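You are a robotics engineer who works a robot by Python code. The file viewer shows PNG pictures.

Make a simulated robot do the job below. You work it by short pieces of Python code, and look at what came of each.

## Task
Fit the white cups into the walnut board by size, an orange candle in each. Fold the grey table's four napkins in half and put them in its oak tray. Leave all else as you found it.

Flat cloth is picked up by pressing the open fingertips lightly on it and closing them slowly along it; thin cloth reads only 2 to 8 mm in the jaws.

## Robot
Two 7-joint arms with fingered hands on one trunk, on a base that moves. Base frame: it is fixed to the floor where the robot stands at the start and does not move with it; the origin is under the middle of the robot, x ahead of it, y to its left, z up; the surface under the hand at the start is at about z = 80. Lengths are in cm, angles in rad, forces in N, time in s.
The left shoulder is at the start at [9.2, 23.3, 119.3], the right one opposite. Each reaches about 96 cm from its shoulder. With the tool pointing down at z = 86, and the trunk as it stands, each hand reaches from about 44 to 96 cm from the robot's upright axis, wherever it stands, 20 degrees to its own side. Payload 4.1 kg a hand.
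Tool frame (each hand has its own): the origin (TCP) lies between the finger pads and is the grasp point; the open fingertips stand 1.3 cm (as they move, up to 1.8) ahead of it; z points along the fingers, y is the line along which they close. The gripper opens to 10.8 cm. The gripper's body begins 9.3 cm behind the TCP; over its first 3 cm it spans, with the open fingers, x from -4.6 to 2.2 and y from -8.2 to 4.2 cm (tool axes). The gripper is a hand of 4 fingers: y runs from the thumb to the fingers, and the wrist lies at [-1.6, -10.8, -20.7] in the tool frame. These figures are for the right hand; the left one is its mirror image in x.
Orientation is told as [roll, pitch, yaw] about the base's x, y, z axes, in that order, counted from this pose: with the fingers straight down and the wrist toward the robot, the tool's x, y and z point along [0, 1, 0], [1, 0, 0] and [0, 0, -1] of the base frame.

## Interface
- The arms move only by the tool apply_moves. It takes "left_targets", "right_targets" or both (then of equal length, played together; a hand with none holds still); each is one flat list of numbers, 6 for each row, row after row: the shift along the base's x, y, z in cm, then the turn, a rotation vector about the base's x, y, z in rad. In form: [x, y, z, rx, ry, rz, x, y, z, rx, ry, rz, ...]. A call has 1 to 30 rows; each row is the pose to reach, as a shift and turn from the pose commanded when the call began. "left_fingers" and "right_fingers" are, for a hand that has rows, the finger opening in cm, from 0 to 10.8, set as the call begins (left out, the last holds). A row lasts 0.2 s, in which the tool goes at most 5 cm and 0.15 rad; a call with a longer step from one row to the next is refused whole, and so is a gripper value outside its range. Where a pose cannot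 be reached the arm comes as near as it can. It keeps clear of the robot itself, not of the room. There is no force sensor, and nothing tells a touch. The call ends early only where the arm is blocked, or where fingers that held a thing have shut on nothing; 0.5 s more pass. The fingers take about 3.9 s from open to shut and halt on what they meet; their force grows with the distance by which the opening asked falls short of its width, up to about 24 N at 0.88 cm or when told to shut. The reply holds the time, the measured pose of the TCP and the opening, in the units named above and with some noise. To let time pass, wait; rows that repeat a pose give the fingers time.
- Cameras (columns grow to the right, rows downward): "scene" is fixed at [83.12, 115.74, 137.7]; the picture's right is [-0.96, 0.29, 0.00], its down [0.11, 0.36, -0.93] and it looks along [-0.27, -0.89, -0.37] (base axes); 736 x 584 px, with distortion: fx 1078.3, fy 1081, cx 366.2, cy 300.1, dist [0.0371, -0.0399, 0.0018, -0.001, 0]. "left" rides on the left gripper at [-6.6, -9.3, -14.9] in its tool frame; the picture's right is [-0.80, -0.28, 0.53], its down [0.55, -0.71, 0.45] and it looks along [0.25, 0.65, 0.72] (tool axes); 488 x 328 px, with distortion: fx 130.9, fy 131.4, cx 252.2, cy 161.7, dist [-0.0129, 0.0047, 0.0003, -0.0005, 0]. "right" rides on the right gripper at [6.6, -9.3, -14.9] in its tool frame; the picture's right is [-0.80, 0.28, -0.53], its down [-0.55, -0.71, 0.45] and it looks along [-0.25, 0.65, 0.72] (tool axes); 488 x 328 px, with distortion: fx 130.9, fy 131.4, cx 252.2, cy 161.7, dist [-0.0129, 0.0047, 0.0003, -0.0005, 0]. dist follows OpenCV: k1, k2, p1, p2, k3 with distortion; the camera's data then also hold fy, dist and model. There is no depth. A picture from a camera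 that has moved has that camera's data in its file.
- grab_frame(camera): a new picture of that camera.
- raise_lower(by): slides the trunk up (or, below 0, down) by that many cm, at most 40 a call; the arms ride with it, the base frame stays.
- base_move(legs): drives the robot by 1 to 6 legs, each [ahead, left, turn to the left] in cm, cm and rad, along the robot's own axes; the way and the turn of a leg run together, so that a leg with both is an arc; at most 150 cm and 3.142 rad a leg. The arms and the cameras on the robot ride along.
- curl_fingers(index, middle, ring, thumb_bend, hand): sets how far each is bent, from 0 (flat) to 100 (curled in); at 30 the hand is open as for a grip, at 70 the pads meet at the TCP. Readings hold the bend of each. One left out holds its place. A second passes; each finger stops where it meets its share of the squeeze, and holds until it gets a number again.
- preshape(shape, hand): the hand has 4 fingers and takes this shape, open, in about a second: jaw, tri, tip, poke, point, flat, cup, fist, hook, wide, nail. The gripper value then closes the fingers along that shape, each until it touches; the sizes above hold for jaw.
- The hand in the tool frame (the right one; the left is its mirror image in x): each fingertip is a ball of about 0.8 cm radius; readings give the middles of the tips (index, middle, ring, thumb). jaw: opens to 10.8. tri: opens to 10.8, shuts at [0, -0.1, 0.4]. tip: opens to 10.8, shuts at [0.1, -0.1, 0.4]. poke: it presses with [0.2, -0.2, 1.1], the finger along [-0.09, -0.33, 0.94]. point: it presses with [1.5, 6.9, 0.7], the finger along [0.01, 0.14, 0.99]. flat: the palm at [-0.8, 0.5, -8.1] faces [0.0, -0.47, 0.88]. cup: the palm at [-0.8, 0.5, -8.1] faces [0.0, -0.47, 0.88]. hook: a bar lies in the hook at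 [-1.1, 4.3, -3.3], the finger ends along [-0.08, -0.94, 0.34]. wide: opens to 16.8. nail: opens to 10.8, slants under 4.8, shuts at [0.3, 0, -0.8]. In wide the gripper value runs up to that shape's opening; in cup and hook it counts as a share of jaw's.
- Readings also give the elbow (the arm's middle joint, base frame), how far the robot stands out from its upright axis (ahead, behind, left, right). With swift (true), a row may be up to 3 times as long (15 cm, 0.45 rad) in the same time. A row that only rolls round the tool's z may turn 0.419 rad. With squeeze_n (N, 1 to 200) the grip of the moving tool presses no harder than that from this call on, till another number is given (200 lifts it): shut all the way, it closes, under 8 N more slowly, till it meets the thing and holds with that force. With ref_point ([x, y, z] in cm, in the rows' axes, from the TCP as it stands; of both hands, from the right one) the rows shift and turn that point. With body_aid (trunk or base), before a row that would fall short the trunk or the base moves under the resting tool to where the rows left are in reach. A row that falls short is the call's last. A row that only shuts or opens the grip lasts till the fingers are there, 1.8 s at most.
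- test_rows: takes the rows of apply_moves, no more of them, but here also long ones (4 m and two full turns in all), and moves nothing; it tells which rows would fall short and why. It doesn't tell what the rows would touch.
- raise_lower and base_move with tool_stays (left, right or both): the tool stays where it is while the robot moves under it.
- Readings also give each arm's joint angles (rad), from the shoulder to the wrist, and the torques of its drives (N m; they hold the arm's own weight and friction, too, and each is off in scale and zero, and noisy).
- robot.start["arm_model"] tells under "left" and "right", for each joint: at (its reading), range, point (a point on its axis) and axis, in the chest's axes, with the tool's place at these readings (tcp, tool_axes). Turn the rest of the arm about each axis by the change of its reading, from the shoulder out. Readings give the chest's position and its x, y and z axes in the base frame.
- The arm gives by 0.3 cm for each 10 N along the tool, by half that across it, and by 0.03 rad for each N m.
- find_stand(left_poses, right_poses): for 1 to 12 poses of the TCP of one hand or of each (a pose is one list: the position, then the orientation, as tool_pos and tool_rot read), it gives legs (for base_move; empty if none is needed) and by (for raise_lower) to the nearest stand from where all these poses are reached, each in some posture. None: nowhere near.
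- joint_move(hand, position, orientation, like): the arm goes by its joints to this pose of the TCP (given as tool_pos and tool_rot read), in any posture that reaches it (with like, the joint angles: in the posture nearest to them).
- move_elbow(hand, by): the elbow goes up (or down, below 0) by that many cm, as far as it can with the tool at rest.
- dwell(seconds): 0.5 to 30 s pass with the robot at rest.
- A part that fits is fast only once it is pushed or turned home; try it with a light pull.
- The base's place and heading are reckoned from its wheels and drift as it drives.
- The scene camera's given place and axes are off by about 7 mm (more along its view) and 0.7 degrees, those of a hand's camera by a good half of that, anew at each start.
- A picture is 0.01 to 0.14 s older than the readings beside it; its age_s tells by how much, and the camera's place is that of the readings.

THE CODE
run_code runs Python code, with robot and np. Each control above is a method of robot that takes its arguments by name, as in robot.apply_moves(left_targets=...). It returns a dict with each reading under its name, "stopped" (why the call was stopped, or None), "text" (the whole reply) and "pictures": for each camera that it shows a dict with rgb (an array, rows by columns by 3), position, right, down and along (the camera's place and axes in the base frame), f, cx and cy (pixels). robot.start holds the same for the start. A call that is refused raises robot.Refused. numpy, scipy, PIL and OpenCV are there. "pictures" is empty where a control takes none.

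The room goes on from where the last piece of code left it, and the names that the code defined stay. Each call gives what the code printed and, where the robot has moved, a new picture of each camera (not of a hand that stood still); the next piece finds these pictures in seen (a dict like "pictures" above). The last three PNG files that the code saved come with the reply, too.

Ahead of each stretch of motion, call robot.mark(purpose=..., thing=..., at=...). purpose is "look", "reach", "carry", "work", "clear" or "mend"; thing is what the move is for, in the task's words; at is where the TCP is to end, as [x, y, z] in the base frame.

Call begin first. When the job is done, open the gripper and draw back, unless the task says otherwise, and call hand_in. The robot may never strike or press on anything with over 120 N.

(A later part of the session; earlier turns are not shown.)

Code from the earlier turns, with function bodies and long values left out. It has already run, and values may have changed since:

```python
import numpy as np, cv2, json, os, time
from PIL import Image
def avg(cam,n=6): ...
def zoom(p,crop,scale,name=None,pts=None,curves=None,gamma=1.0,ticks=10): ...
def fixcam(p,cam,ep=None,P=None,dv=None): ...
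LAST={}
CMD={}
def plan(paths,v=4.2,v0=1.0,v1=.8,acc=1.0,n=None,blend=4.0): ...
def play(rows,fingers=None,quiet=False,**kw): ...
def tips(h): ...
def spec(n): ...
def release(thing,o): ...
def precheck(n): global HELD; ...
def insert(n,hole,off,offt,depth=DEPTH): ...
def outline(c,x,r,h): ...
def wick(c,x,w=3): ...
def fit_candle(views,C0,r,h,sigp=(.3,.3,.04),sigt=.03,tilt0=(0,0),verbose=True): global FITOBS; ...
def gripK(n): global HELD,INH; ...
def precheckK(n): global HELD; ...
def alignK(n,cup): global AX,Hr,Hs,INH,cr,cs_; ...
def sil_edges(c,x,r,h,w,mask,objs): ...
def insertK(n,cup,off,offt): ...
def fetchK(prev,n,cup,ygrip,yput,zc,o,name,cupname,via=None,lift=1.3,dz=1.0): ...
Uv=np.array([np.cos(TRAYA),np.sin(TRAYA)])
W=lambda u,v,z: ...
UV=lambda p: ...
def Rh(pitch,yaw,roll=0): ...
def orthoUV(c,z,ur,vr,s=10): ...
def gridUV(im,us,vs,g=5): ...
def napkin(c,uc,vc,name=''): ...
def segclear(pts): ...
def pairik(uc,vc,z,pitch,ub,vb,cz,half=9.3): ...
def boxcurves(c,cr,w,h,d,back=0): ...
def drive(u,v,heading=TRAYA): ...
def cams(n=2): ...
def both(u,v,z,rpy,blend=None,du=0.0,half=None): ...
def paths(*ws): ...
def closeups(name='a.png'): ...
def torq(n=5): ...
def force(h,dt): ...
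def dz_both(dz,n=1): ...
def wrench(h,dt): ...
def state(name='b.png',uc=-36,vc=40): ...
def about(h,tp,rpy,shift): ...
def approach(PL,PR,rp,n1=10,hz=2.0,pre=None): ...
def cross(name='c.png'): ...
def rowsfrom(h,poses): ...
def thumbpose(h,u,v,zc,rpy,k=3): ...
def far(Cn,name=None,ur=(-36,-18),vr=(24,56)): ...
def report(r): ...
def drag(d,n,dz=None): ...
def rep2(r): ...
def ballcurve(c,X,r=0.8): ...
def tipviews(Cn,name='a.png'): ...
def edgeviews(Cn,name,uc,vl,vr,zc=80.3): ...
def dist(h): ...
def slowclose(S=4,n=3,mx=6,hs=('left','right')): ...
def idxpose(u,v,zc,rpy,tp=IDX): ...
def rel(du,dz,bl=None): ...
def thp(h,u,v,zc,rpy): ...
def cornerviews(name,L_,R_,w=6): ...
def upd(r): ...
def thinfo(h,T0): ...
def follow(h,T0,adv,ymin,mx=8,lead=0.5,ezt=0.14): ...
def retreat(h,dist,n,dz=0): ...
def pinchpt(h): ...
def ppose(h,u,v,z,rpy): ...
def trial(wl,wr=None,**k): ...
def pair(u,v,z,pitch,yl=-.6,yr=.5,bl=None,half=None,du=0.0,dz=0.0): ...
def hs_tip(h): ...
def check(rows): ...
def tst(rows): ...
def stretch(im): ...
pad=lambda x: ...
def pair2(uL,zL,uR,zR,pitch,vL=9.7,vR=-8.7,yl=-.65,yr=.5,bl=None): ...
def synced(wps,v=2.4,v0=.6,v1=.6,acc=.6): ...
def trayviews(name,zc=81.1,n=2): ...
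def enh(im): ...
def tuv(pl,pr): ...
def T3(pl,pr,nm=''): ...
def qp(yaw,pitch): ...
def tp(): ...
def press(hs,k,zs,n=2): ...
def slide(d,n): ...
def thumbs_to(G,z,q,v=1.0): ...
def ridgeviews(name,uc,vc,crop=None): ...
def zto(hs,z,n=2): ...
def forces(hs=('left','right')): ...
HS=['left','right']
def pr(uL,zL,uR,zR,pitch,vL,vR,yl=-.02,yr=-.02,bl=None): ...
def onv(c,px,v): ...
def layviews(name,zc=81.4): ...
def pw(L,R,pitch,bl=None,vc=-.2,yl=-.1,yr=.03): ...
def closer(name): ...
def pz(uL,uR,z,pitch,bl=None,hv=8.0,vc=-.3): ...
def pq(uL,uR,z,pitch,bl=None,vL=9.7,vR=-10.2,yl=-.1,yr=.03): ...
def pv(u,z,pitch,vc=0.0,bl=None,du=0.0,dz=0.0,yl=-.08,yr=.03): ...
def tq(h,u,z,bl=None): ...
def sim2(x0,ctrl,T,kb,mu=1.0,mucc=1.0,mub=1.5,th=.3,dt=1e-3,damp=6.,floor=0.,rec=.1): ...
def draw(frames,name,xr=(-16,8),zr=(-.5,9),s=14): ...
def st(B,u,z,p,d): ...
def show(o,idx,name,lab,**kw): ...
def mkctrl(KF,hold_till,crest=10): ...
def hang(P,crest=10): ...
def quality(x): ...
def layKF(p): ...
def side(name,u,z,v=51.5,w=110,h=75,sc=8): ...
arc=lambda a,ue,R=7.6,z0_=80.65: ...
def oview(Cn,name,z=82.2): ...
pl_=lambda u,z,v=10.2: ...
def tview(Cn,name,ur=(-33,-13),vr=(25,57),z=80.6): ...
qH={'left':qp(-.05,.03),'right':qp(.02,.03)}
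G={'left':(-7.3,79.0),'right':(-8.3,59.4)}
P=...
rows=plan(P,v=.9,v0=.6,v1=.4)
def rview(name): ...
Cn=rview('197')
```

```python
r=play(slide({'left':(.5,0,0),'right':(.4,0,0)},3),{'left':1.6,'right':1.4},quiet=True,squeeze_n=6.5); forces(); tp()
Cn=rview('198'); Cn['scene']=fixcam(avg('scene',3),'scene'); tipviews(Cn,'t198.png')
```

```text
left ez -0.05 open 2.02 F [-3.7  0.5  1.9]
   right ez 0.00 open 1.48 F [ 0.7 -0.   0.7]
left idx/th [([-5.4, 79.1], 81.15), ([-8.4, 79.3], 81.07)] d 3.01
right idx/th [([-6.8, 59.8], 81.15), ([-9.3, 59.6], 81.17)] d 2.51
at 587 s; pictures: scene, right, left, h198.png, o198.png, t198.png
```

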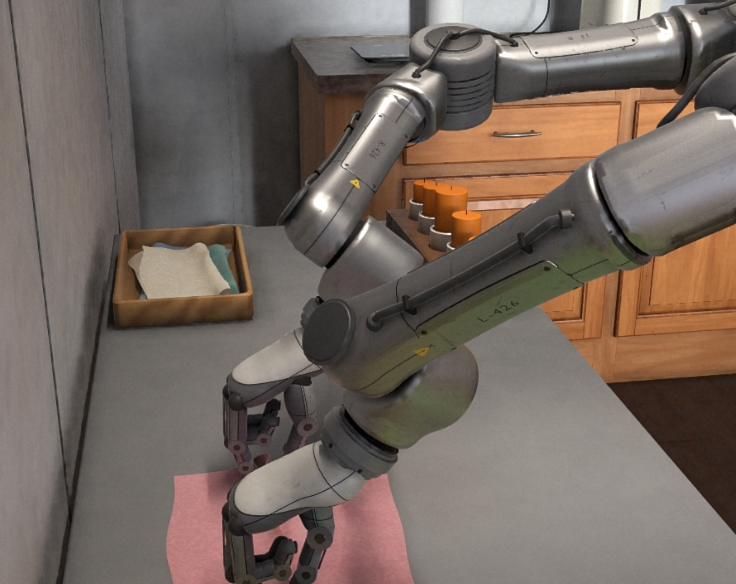

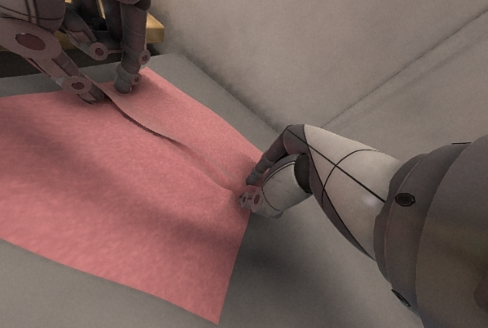

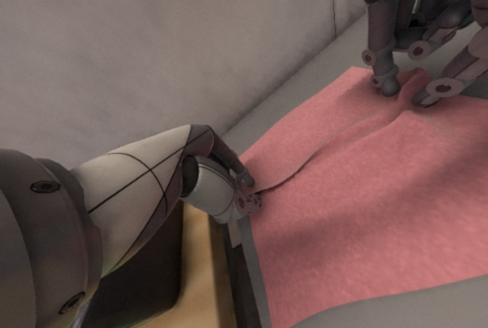

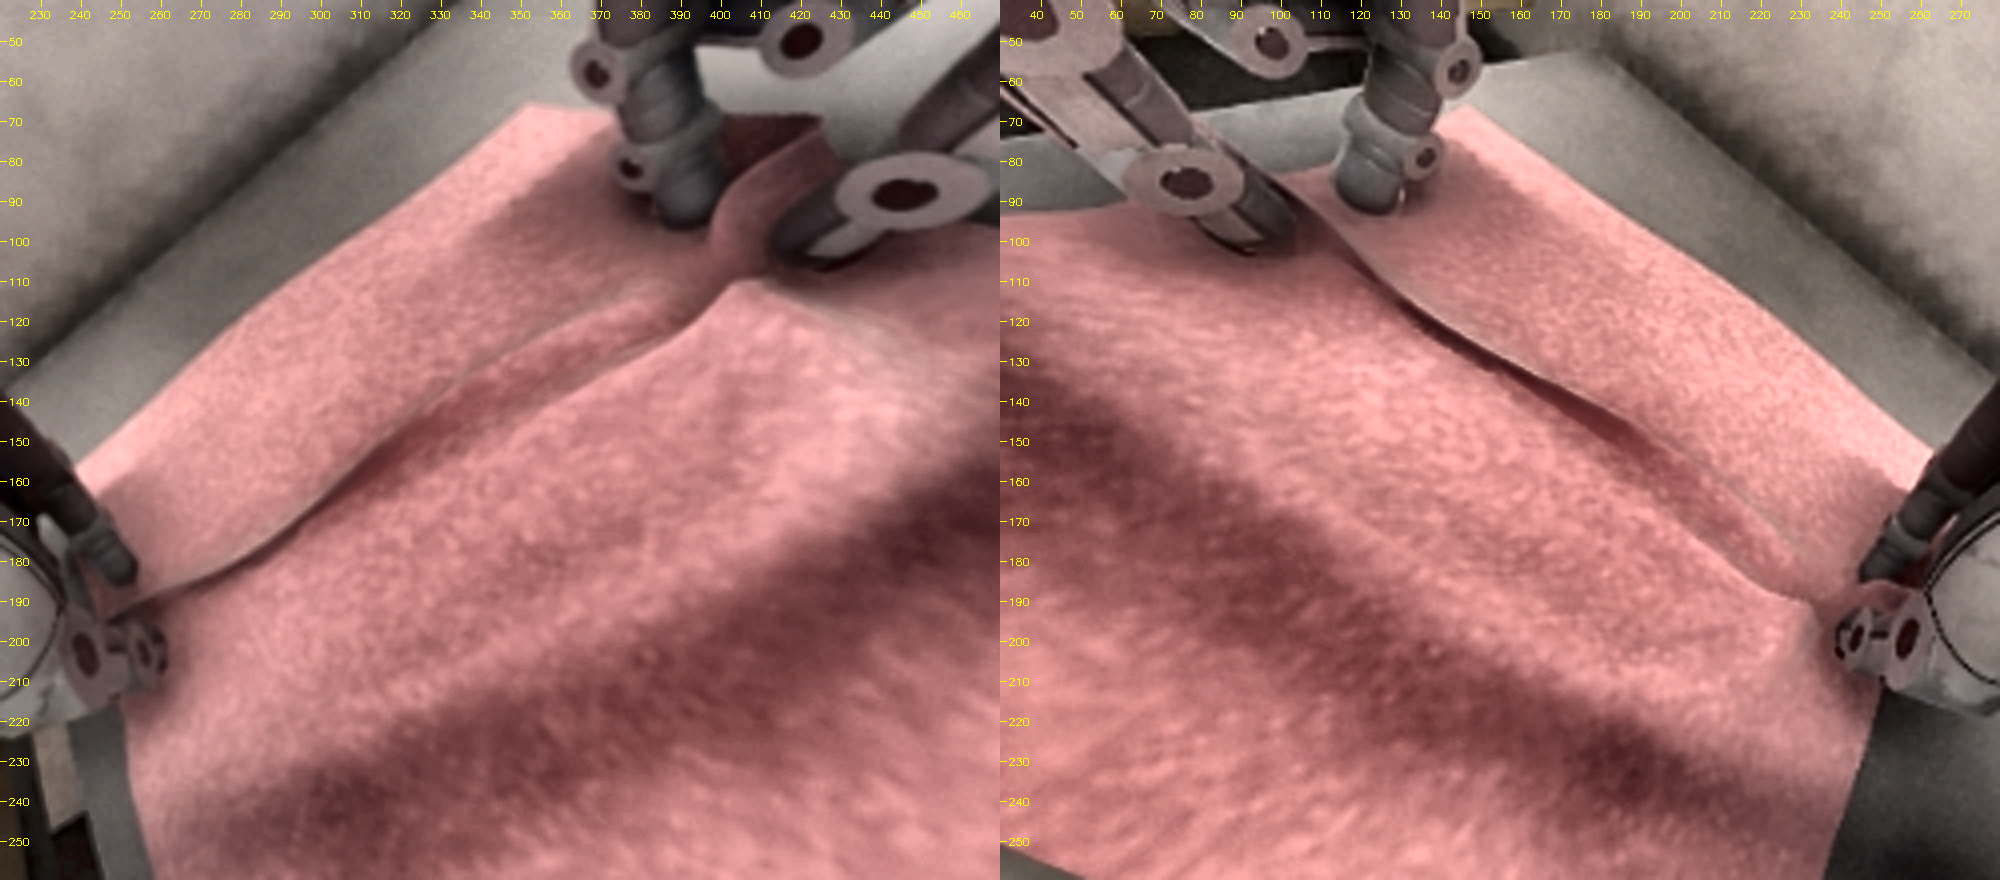

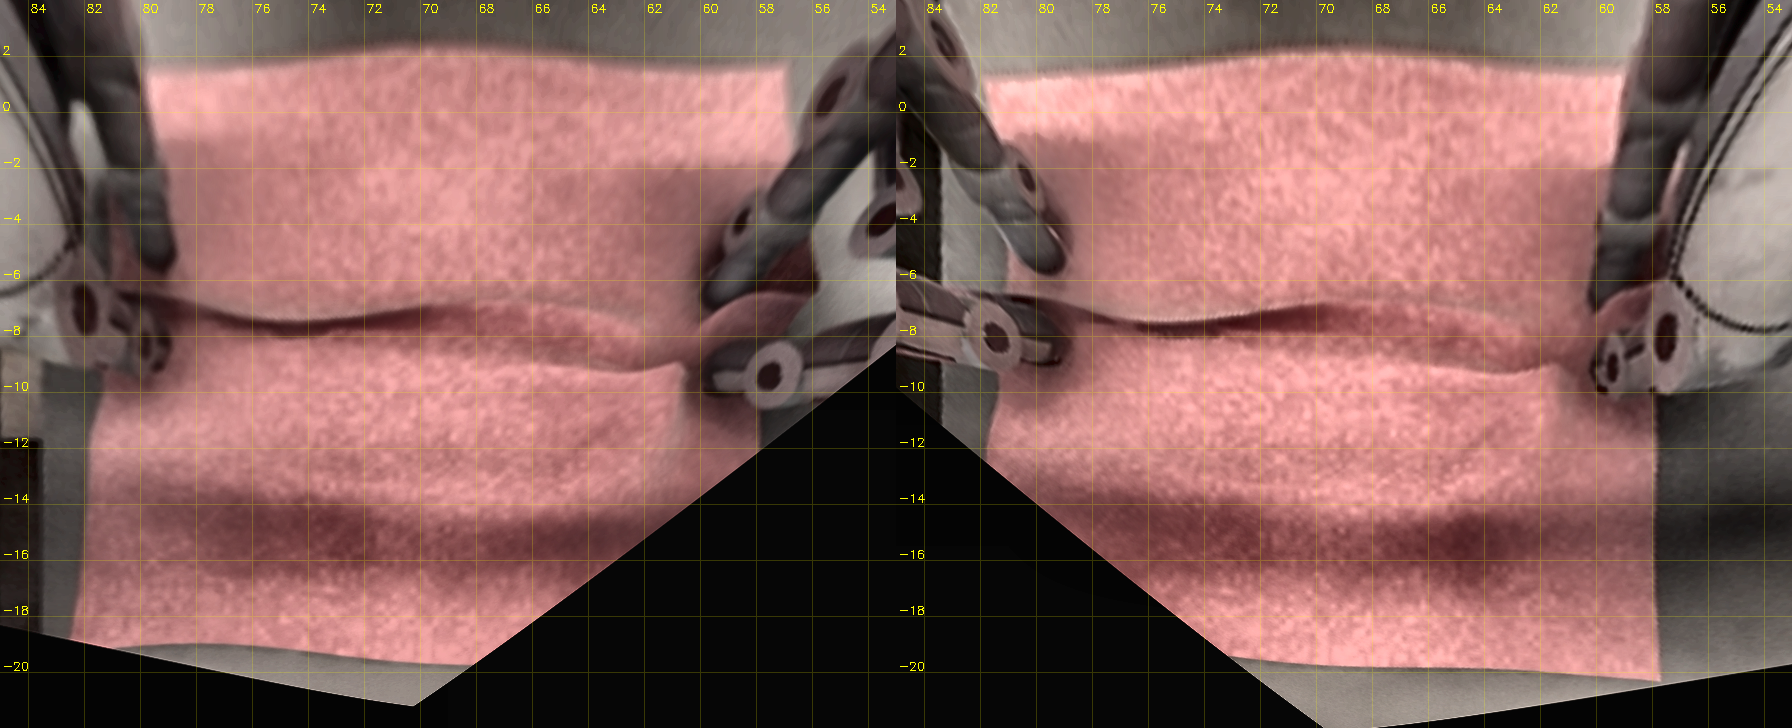

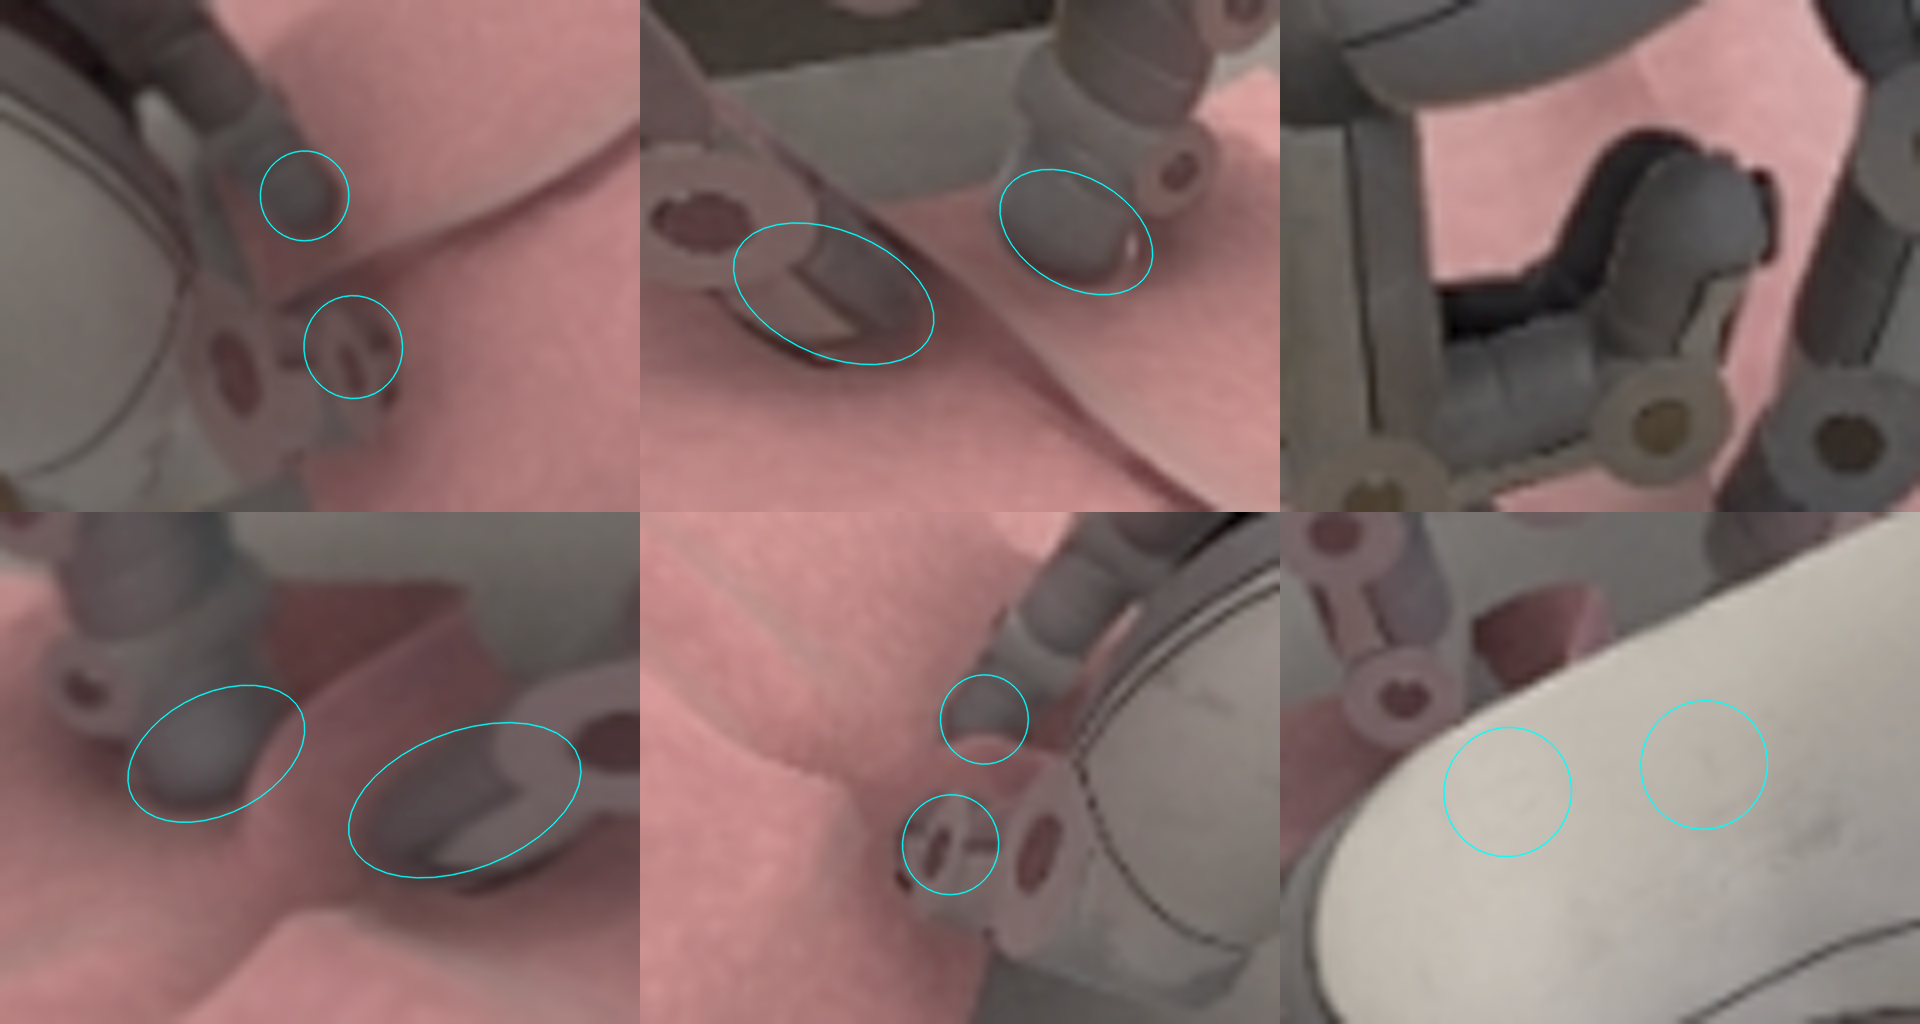

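```python
Cn=rview('199'); tipviews(Cn,'t199.png'); tp()
```

```text
left idx/th [([-5.4, 79.1], 81.15), ([-8.4, 79.3], 81.07)] d 3.01
right idx/th [([-6.8, 59.8], 81.15), ([-9.3, 59.6], 81.17)] d 2.51
at 587 s; pictures: h199.png, o199.png, t199.png
```

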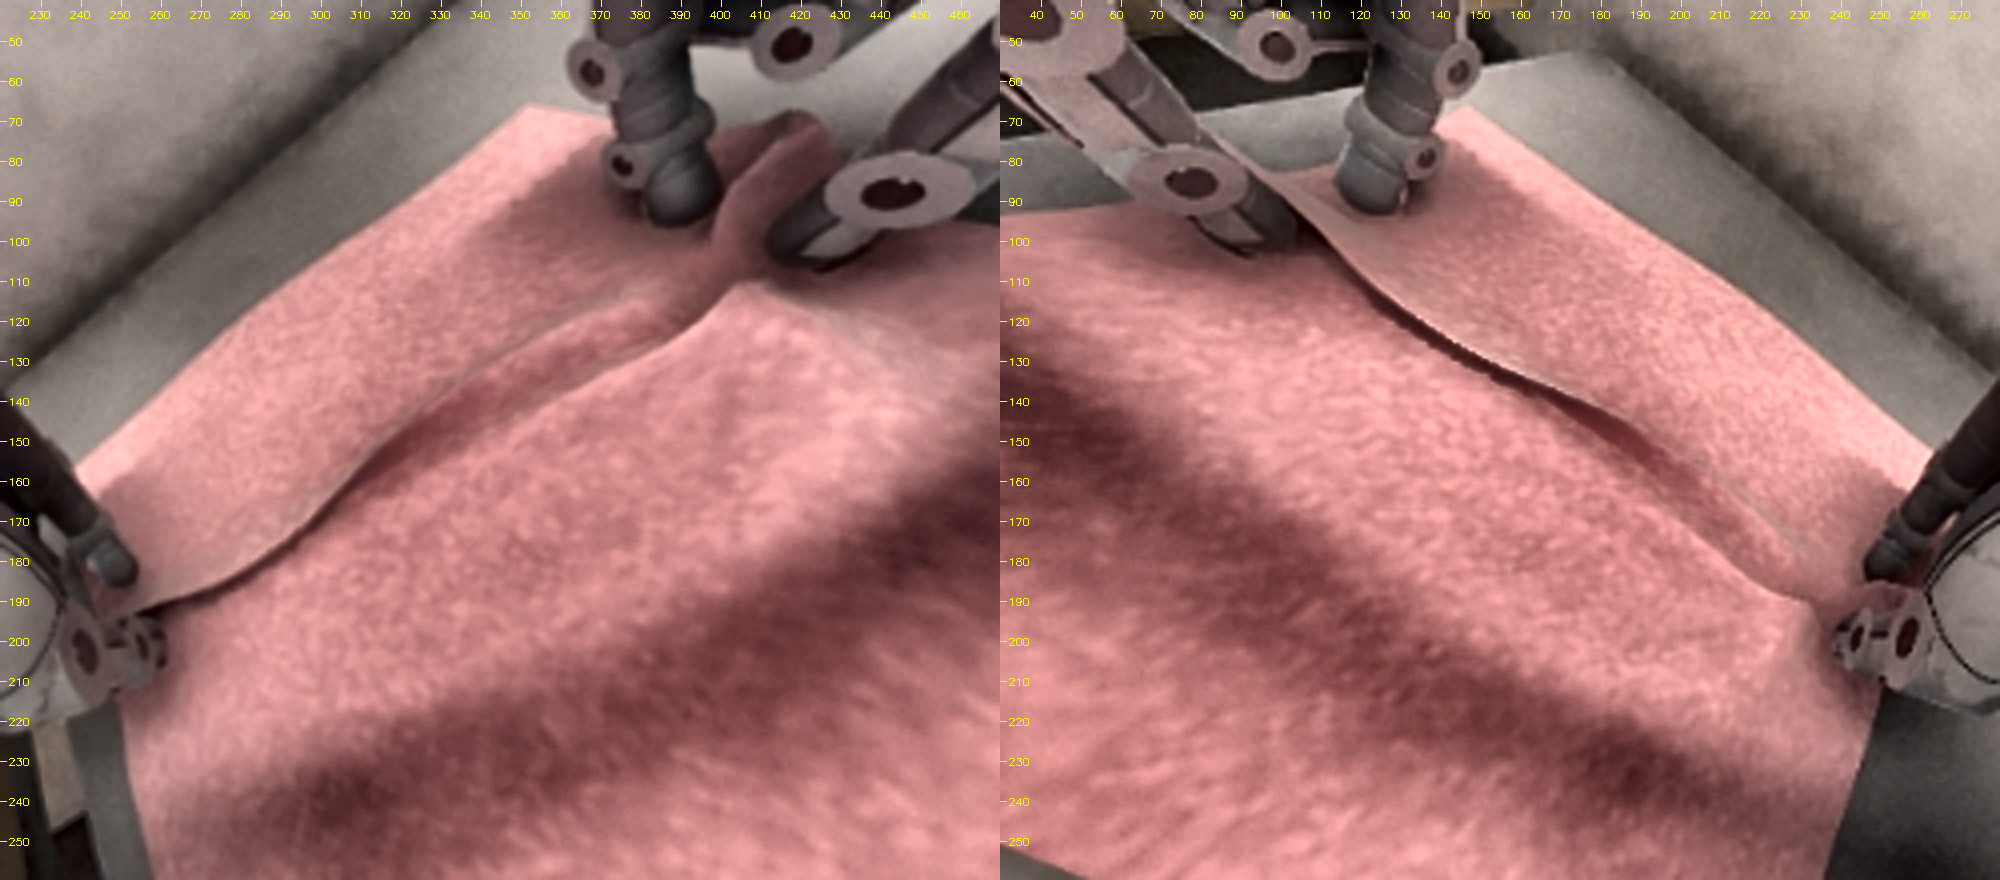

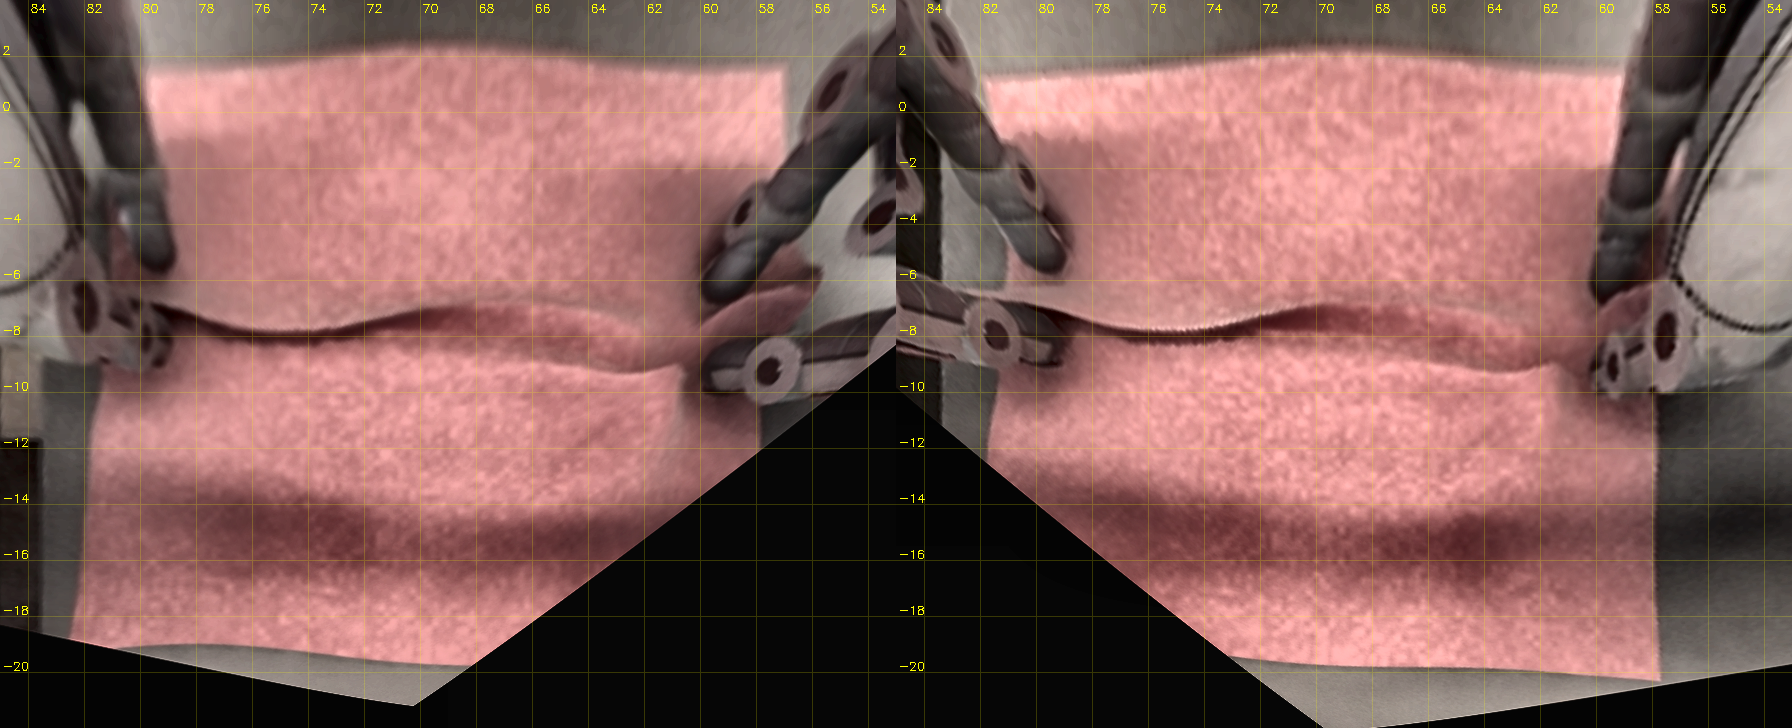

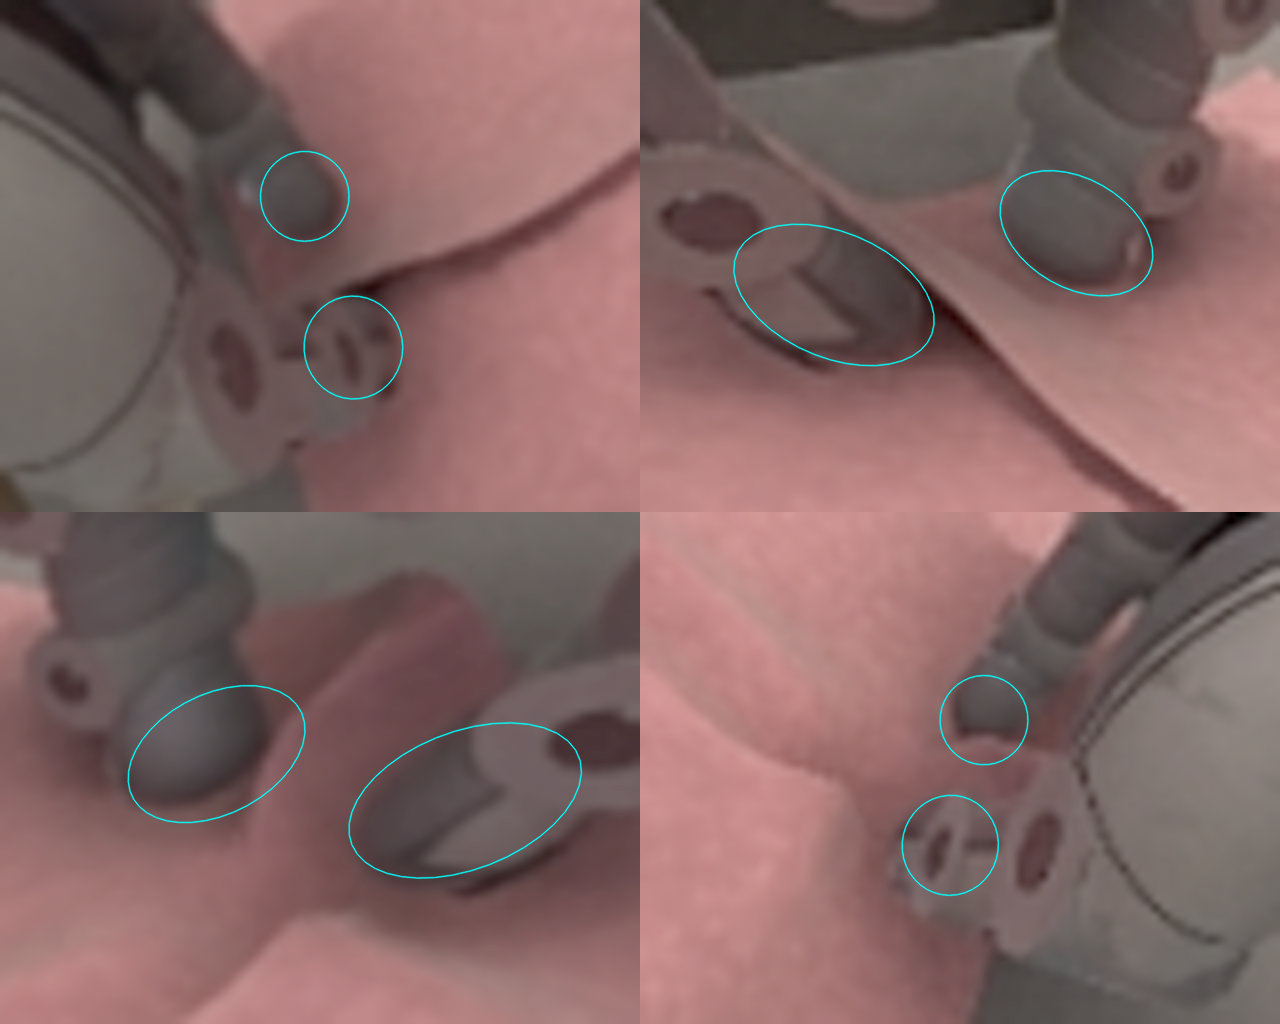

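```python
robot.mark(purpose='reach',thing='pink napkin',at=CMD['right'][0].round(1).tolist())
rows=slide({'left':(.1,0,-.1),'right':(.1,-.5,-.05)},2)
rows={h:np.r_[x,x[-1:],x[-1:],x[-1:]] for h,x in rows.items()}
r=play(rows,{'left':0,'right':0},quiet=True,squeeze_n=6.5); tp(); forces()
Cn=rview('200'); tipviews(Cn,'t200.png')
```

```text
left idx/th [([-6.1, 79.1], 81.09), ([-7.7, 79.2], 81.03)] d 1.58
right idx/th [([-7.4, 59.4], 81.09), ([-9.0, 59.3], 81.06)] d 1.64
   left ez 0.16 open 0.0 F [-1.6 -0.6  5.9]
   right ez 0.10 open 0.0 F [1.3 2.2 3.6]
at 589 s; pictures: scene, right, left, h200.png, o200.png, t200.png
```

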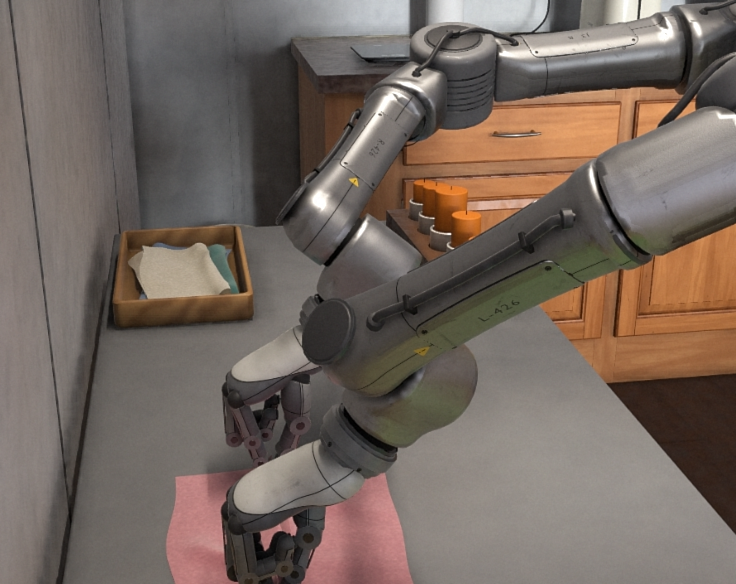

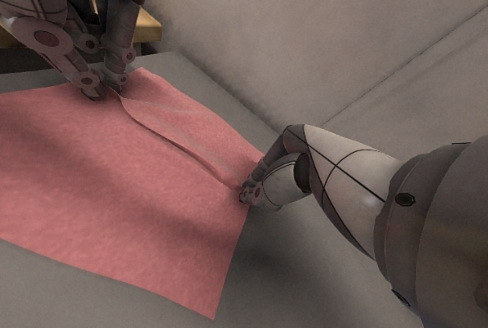

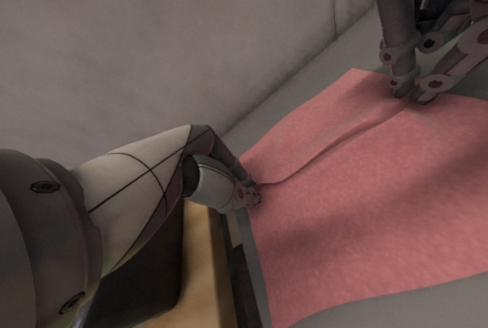

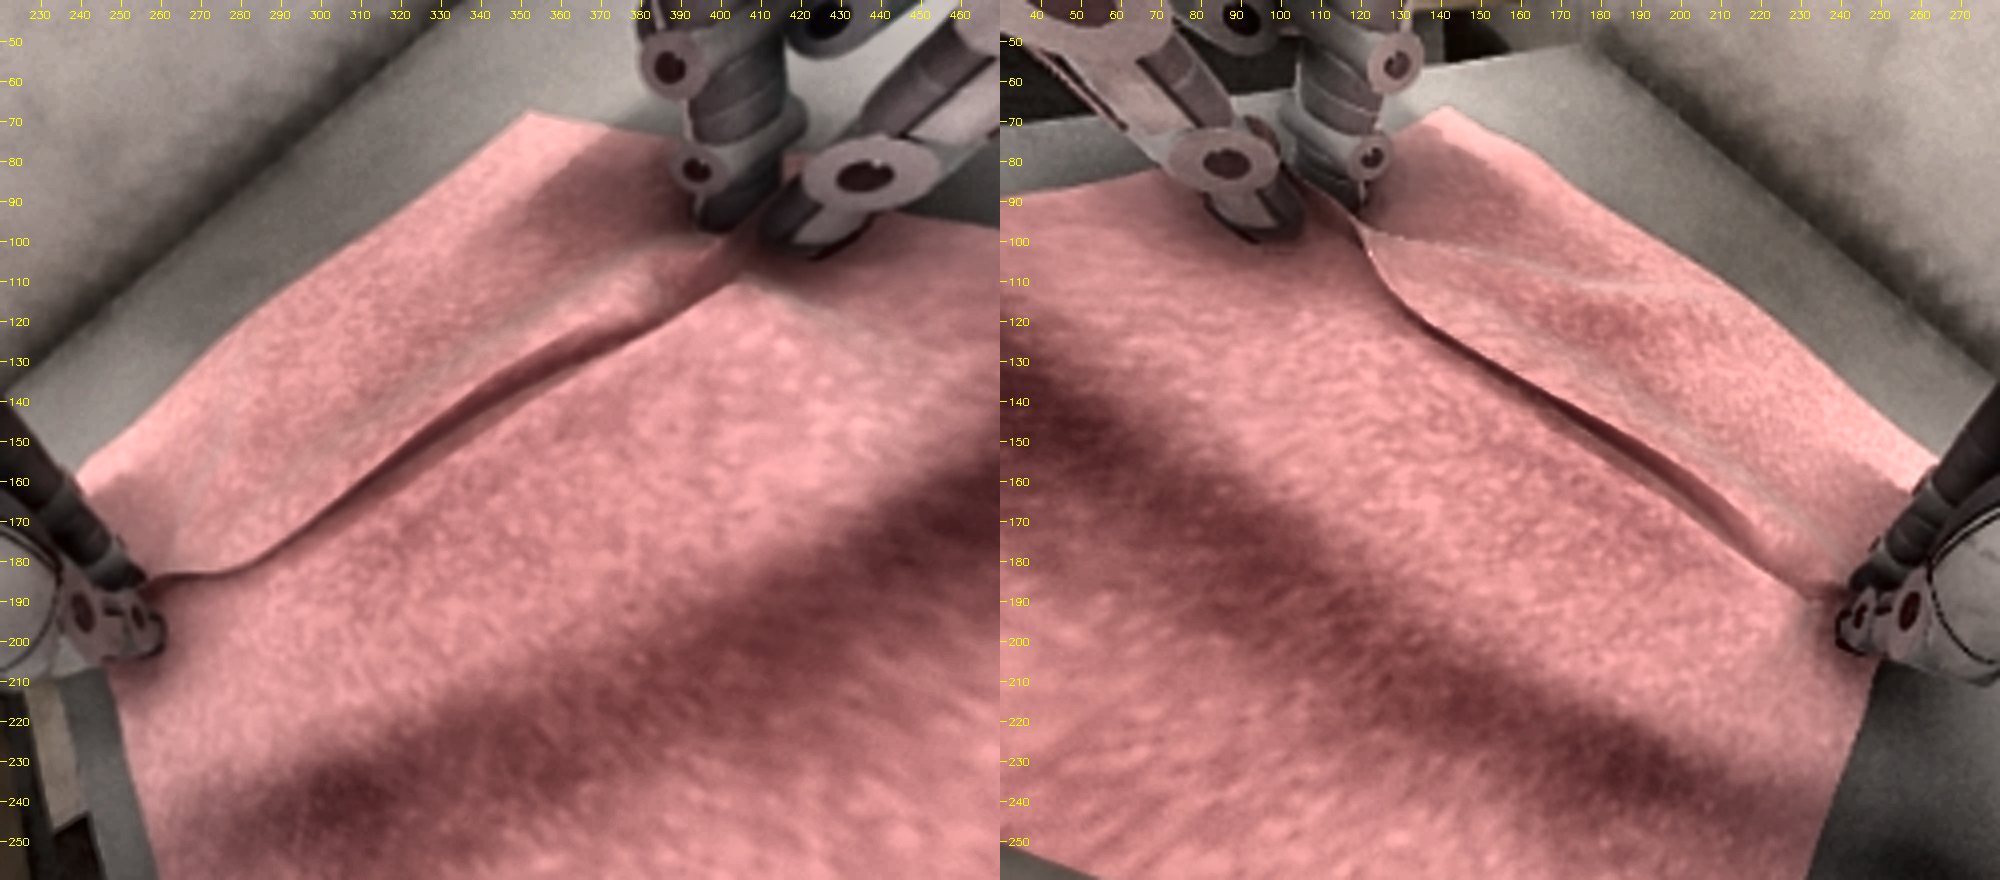

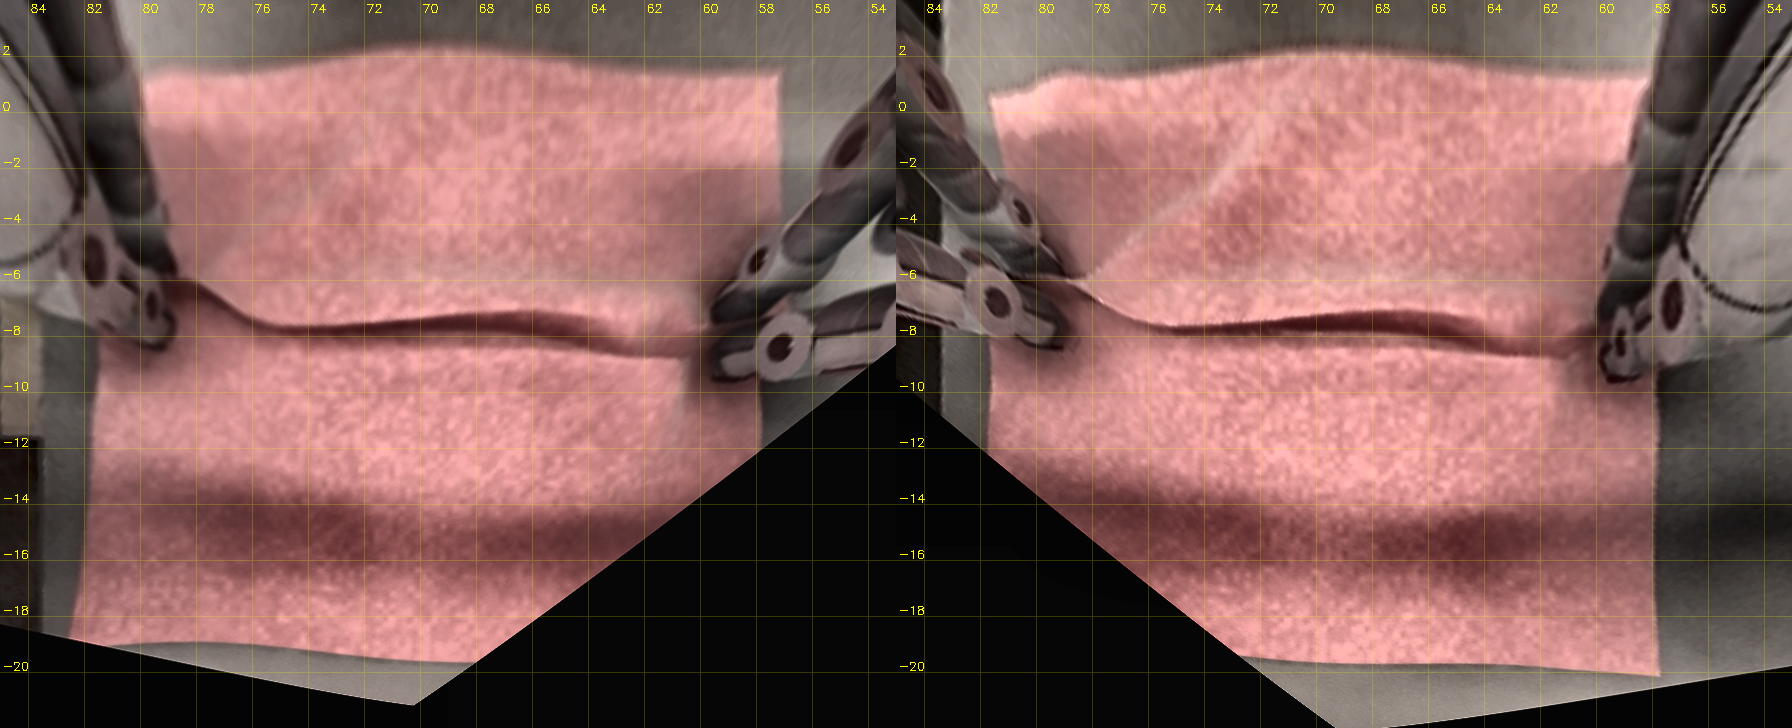

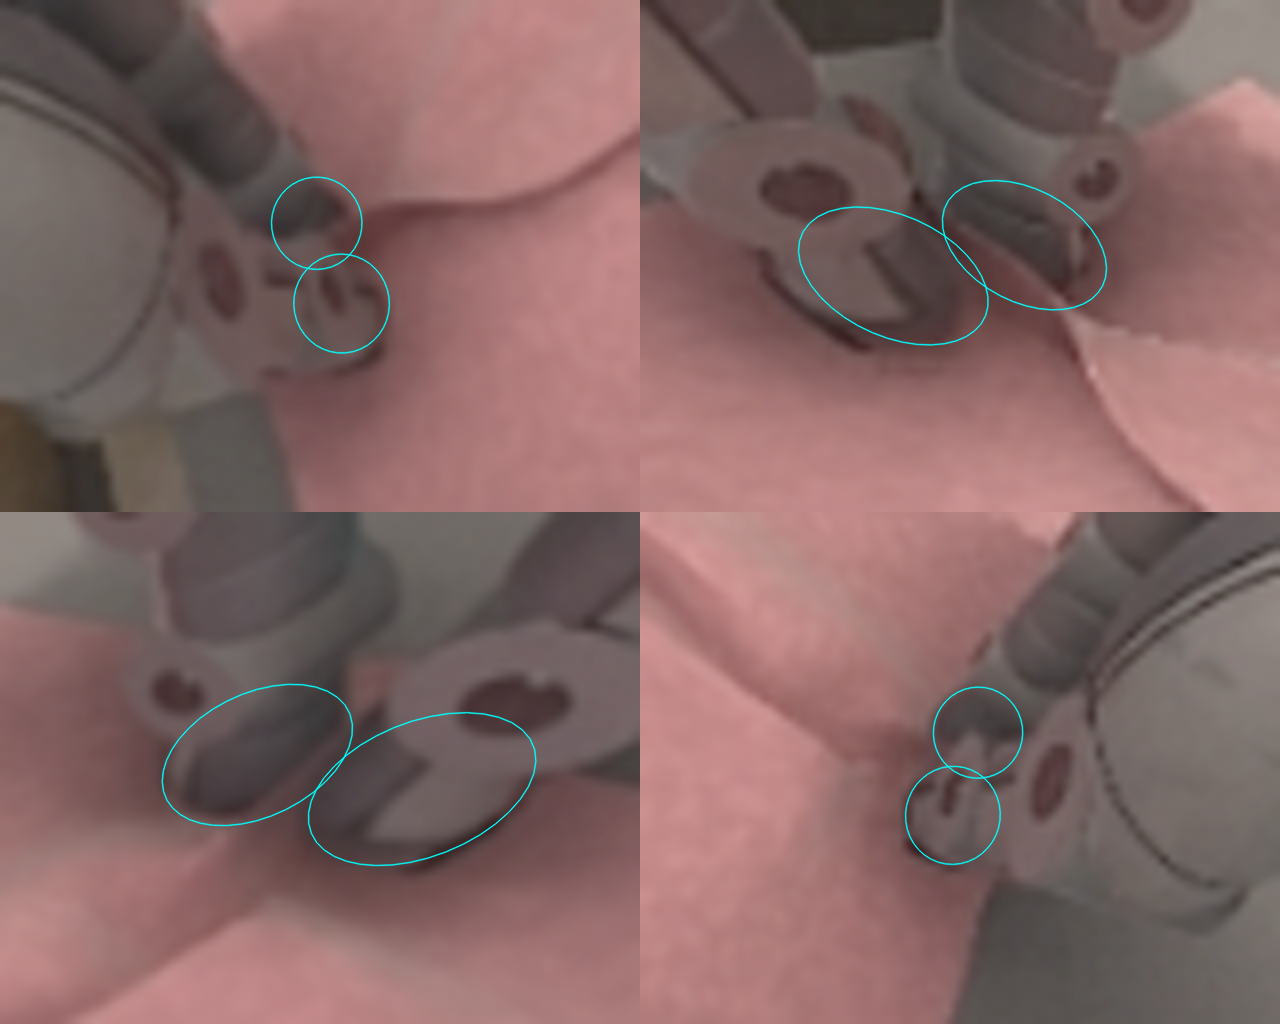

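```python
PP={h:pinchpt(h) for h in HS}
P={h:tips(h)[[0,3]].mean(0) for h in HS}; SEP=float(np.linalg.norm((P['left']-P['right'])[:2])); print(SEP,{h:UV(P[h][:2]).round(2) for h in HS})
robot.mark(purpose='carry',thing='pink napkin',at=(CMD['right'][0]+[0,0,5]).round(1).tolist())
zz=np.array([.5,1.3,2.3,3.4,4.4,5.0])
rows={h:np.array([np.r_[-Uv*z*.1,z,0,0,0] for z in zz]) for h in HS}
r=play(rows,quiet=True,squeeze_n=10); tp()
Cn=rview('201'); tipviews(Cn,'t201.png')
```

```text
19.85638379218029 {'left': array([-6.87, 79.13]), 'right': array([-8.22, 59.32])}
left idx/th [([-6.5, 79.0], 85.92), ([-8.2, 79.2], 85.96)] d 1.67
right idx/th [([-7.7, 59.3], 85.87), ([-9.3, 59.2], 85.84)] d 1.57
at 591 s; pictures: scene, right, left, h201.png, o201.png, t201.png
```

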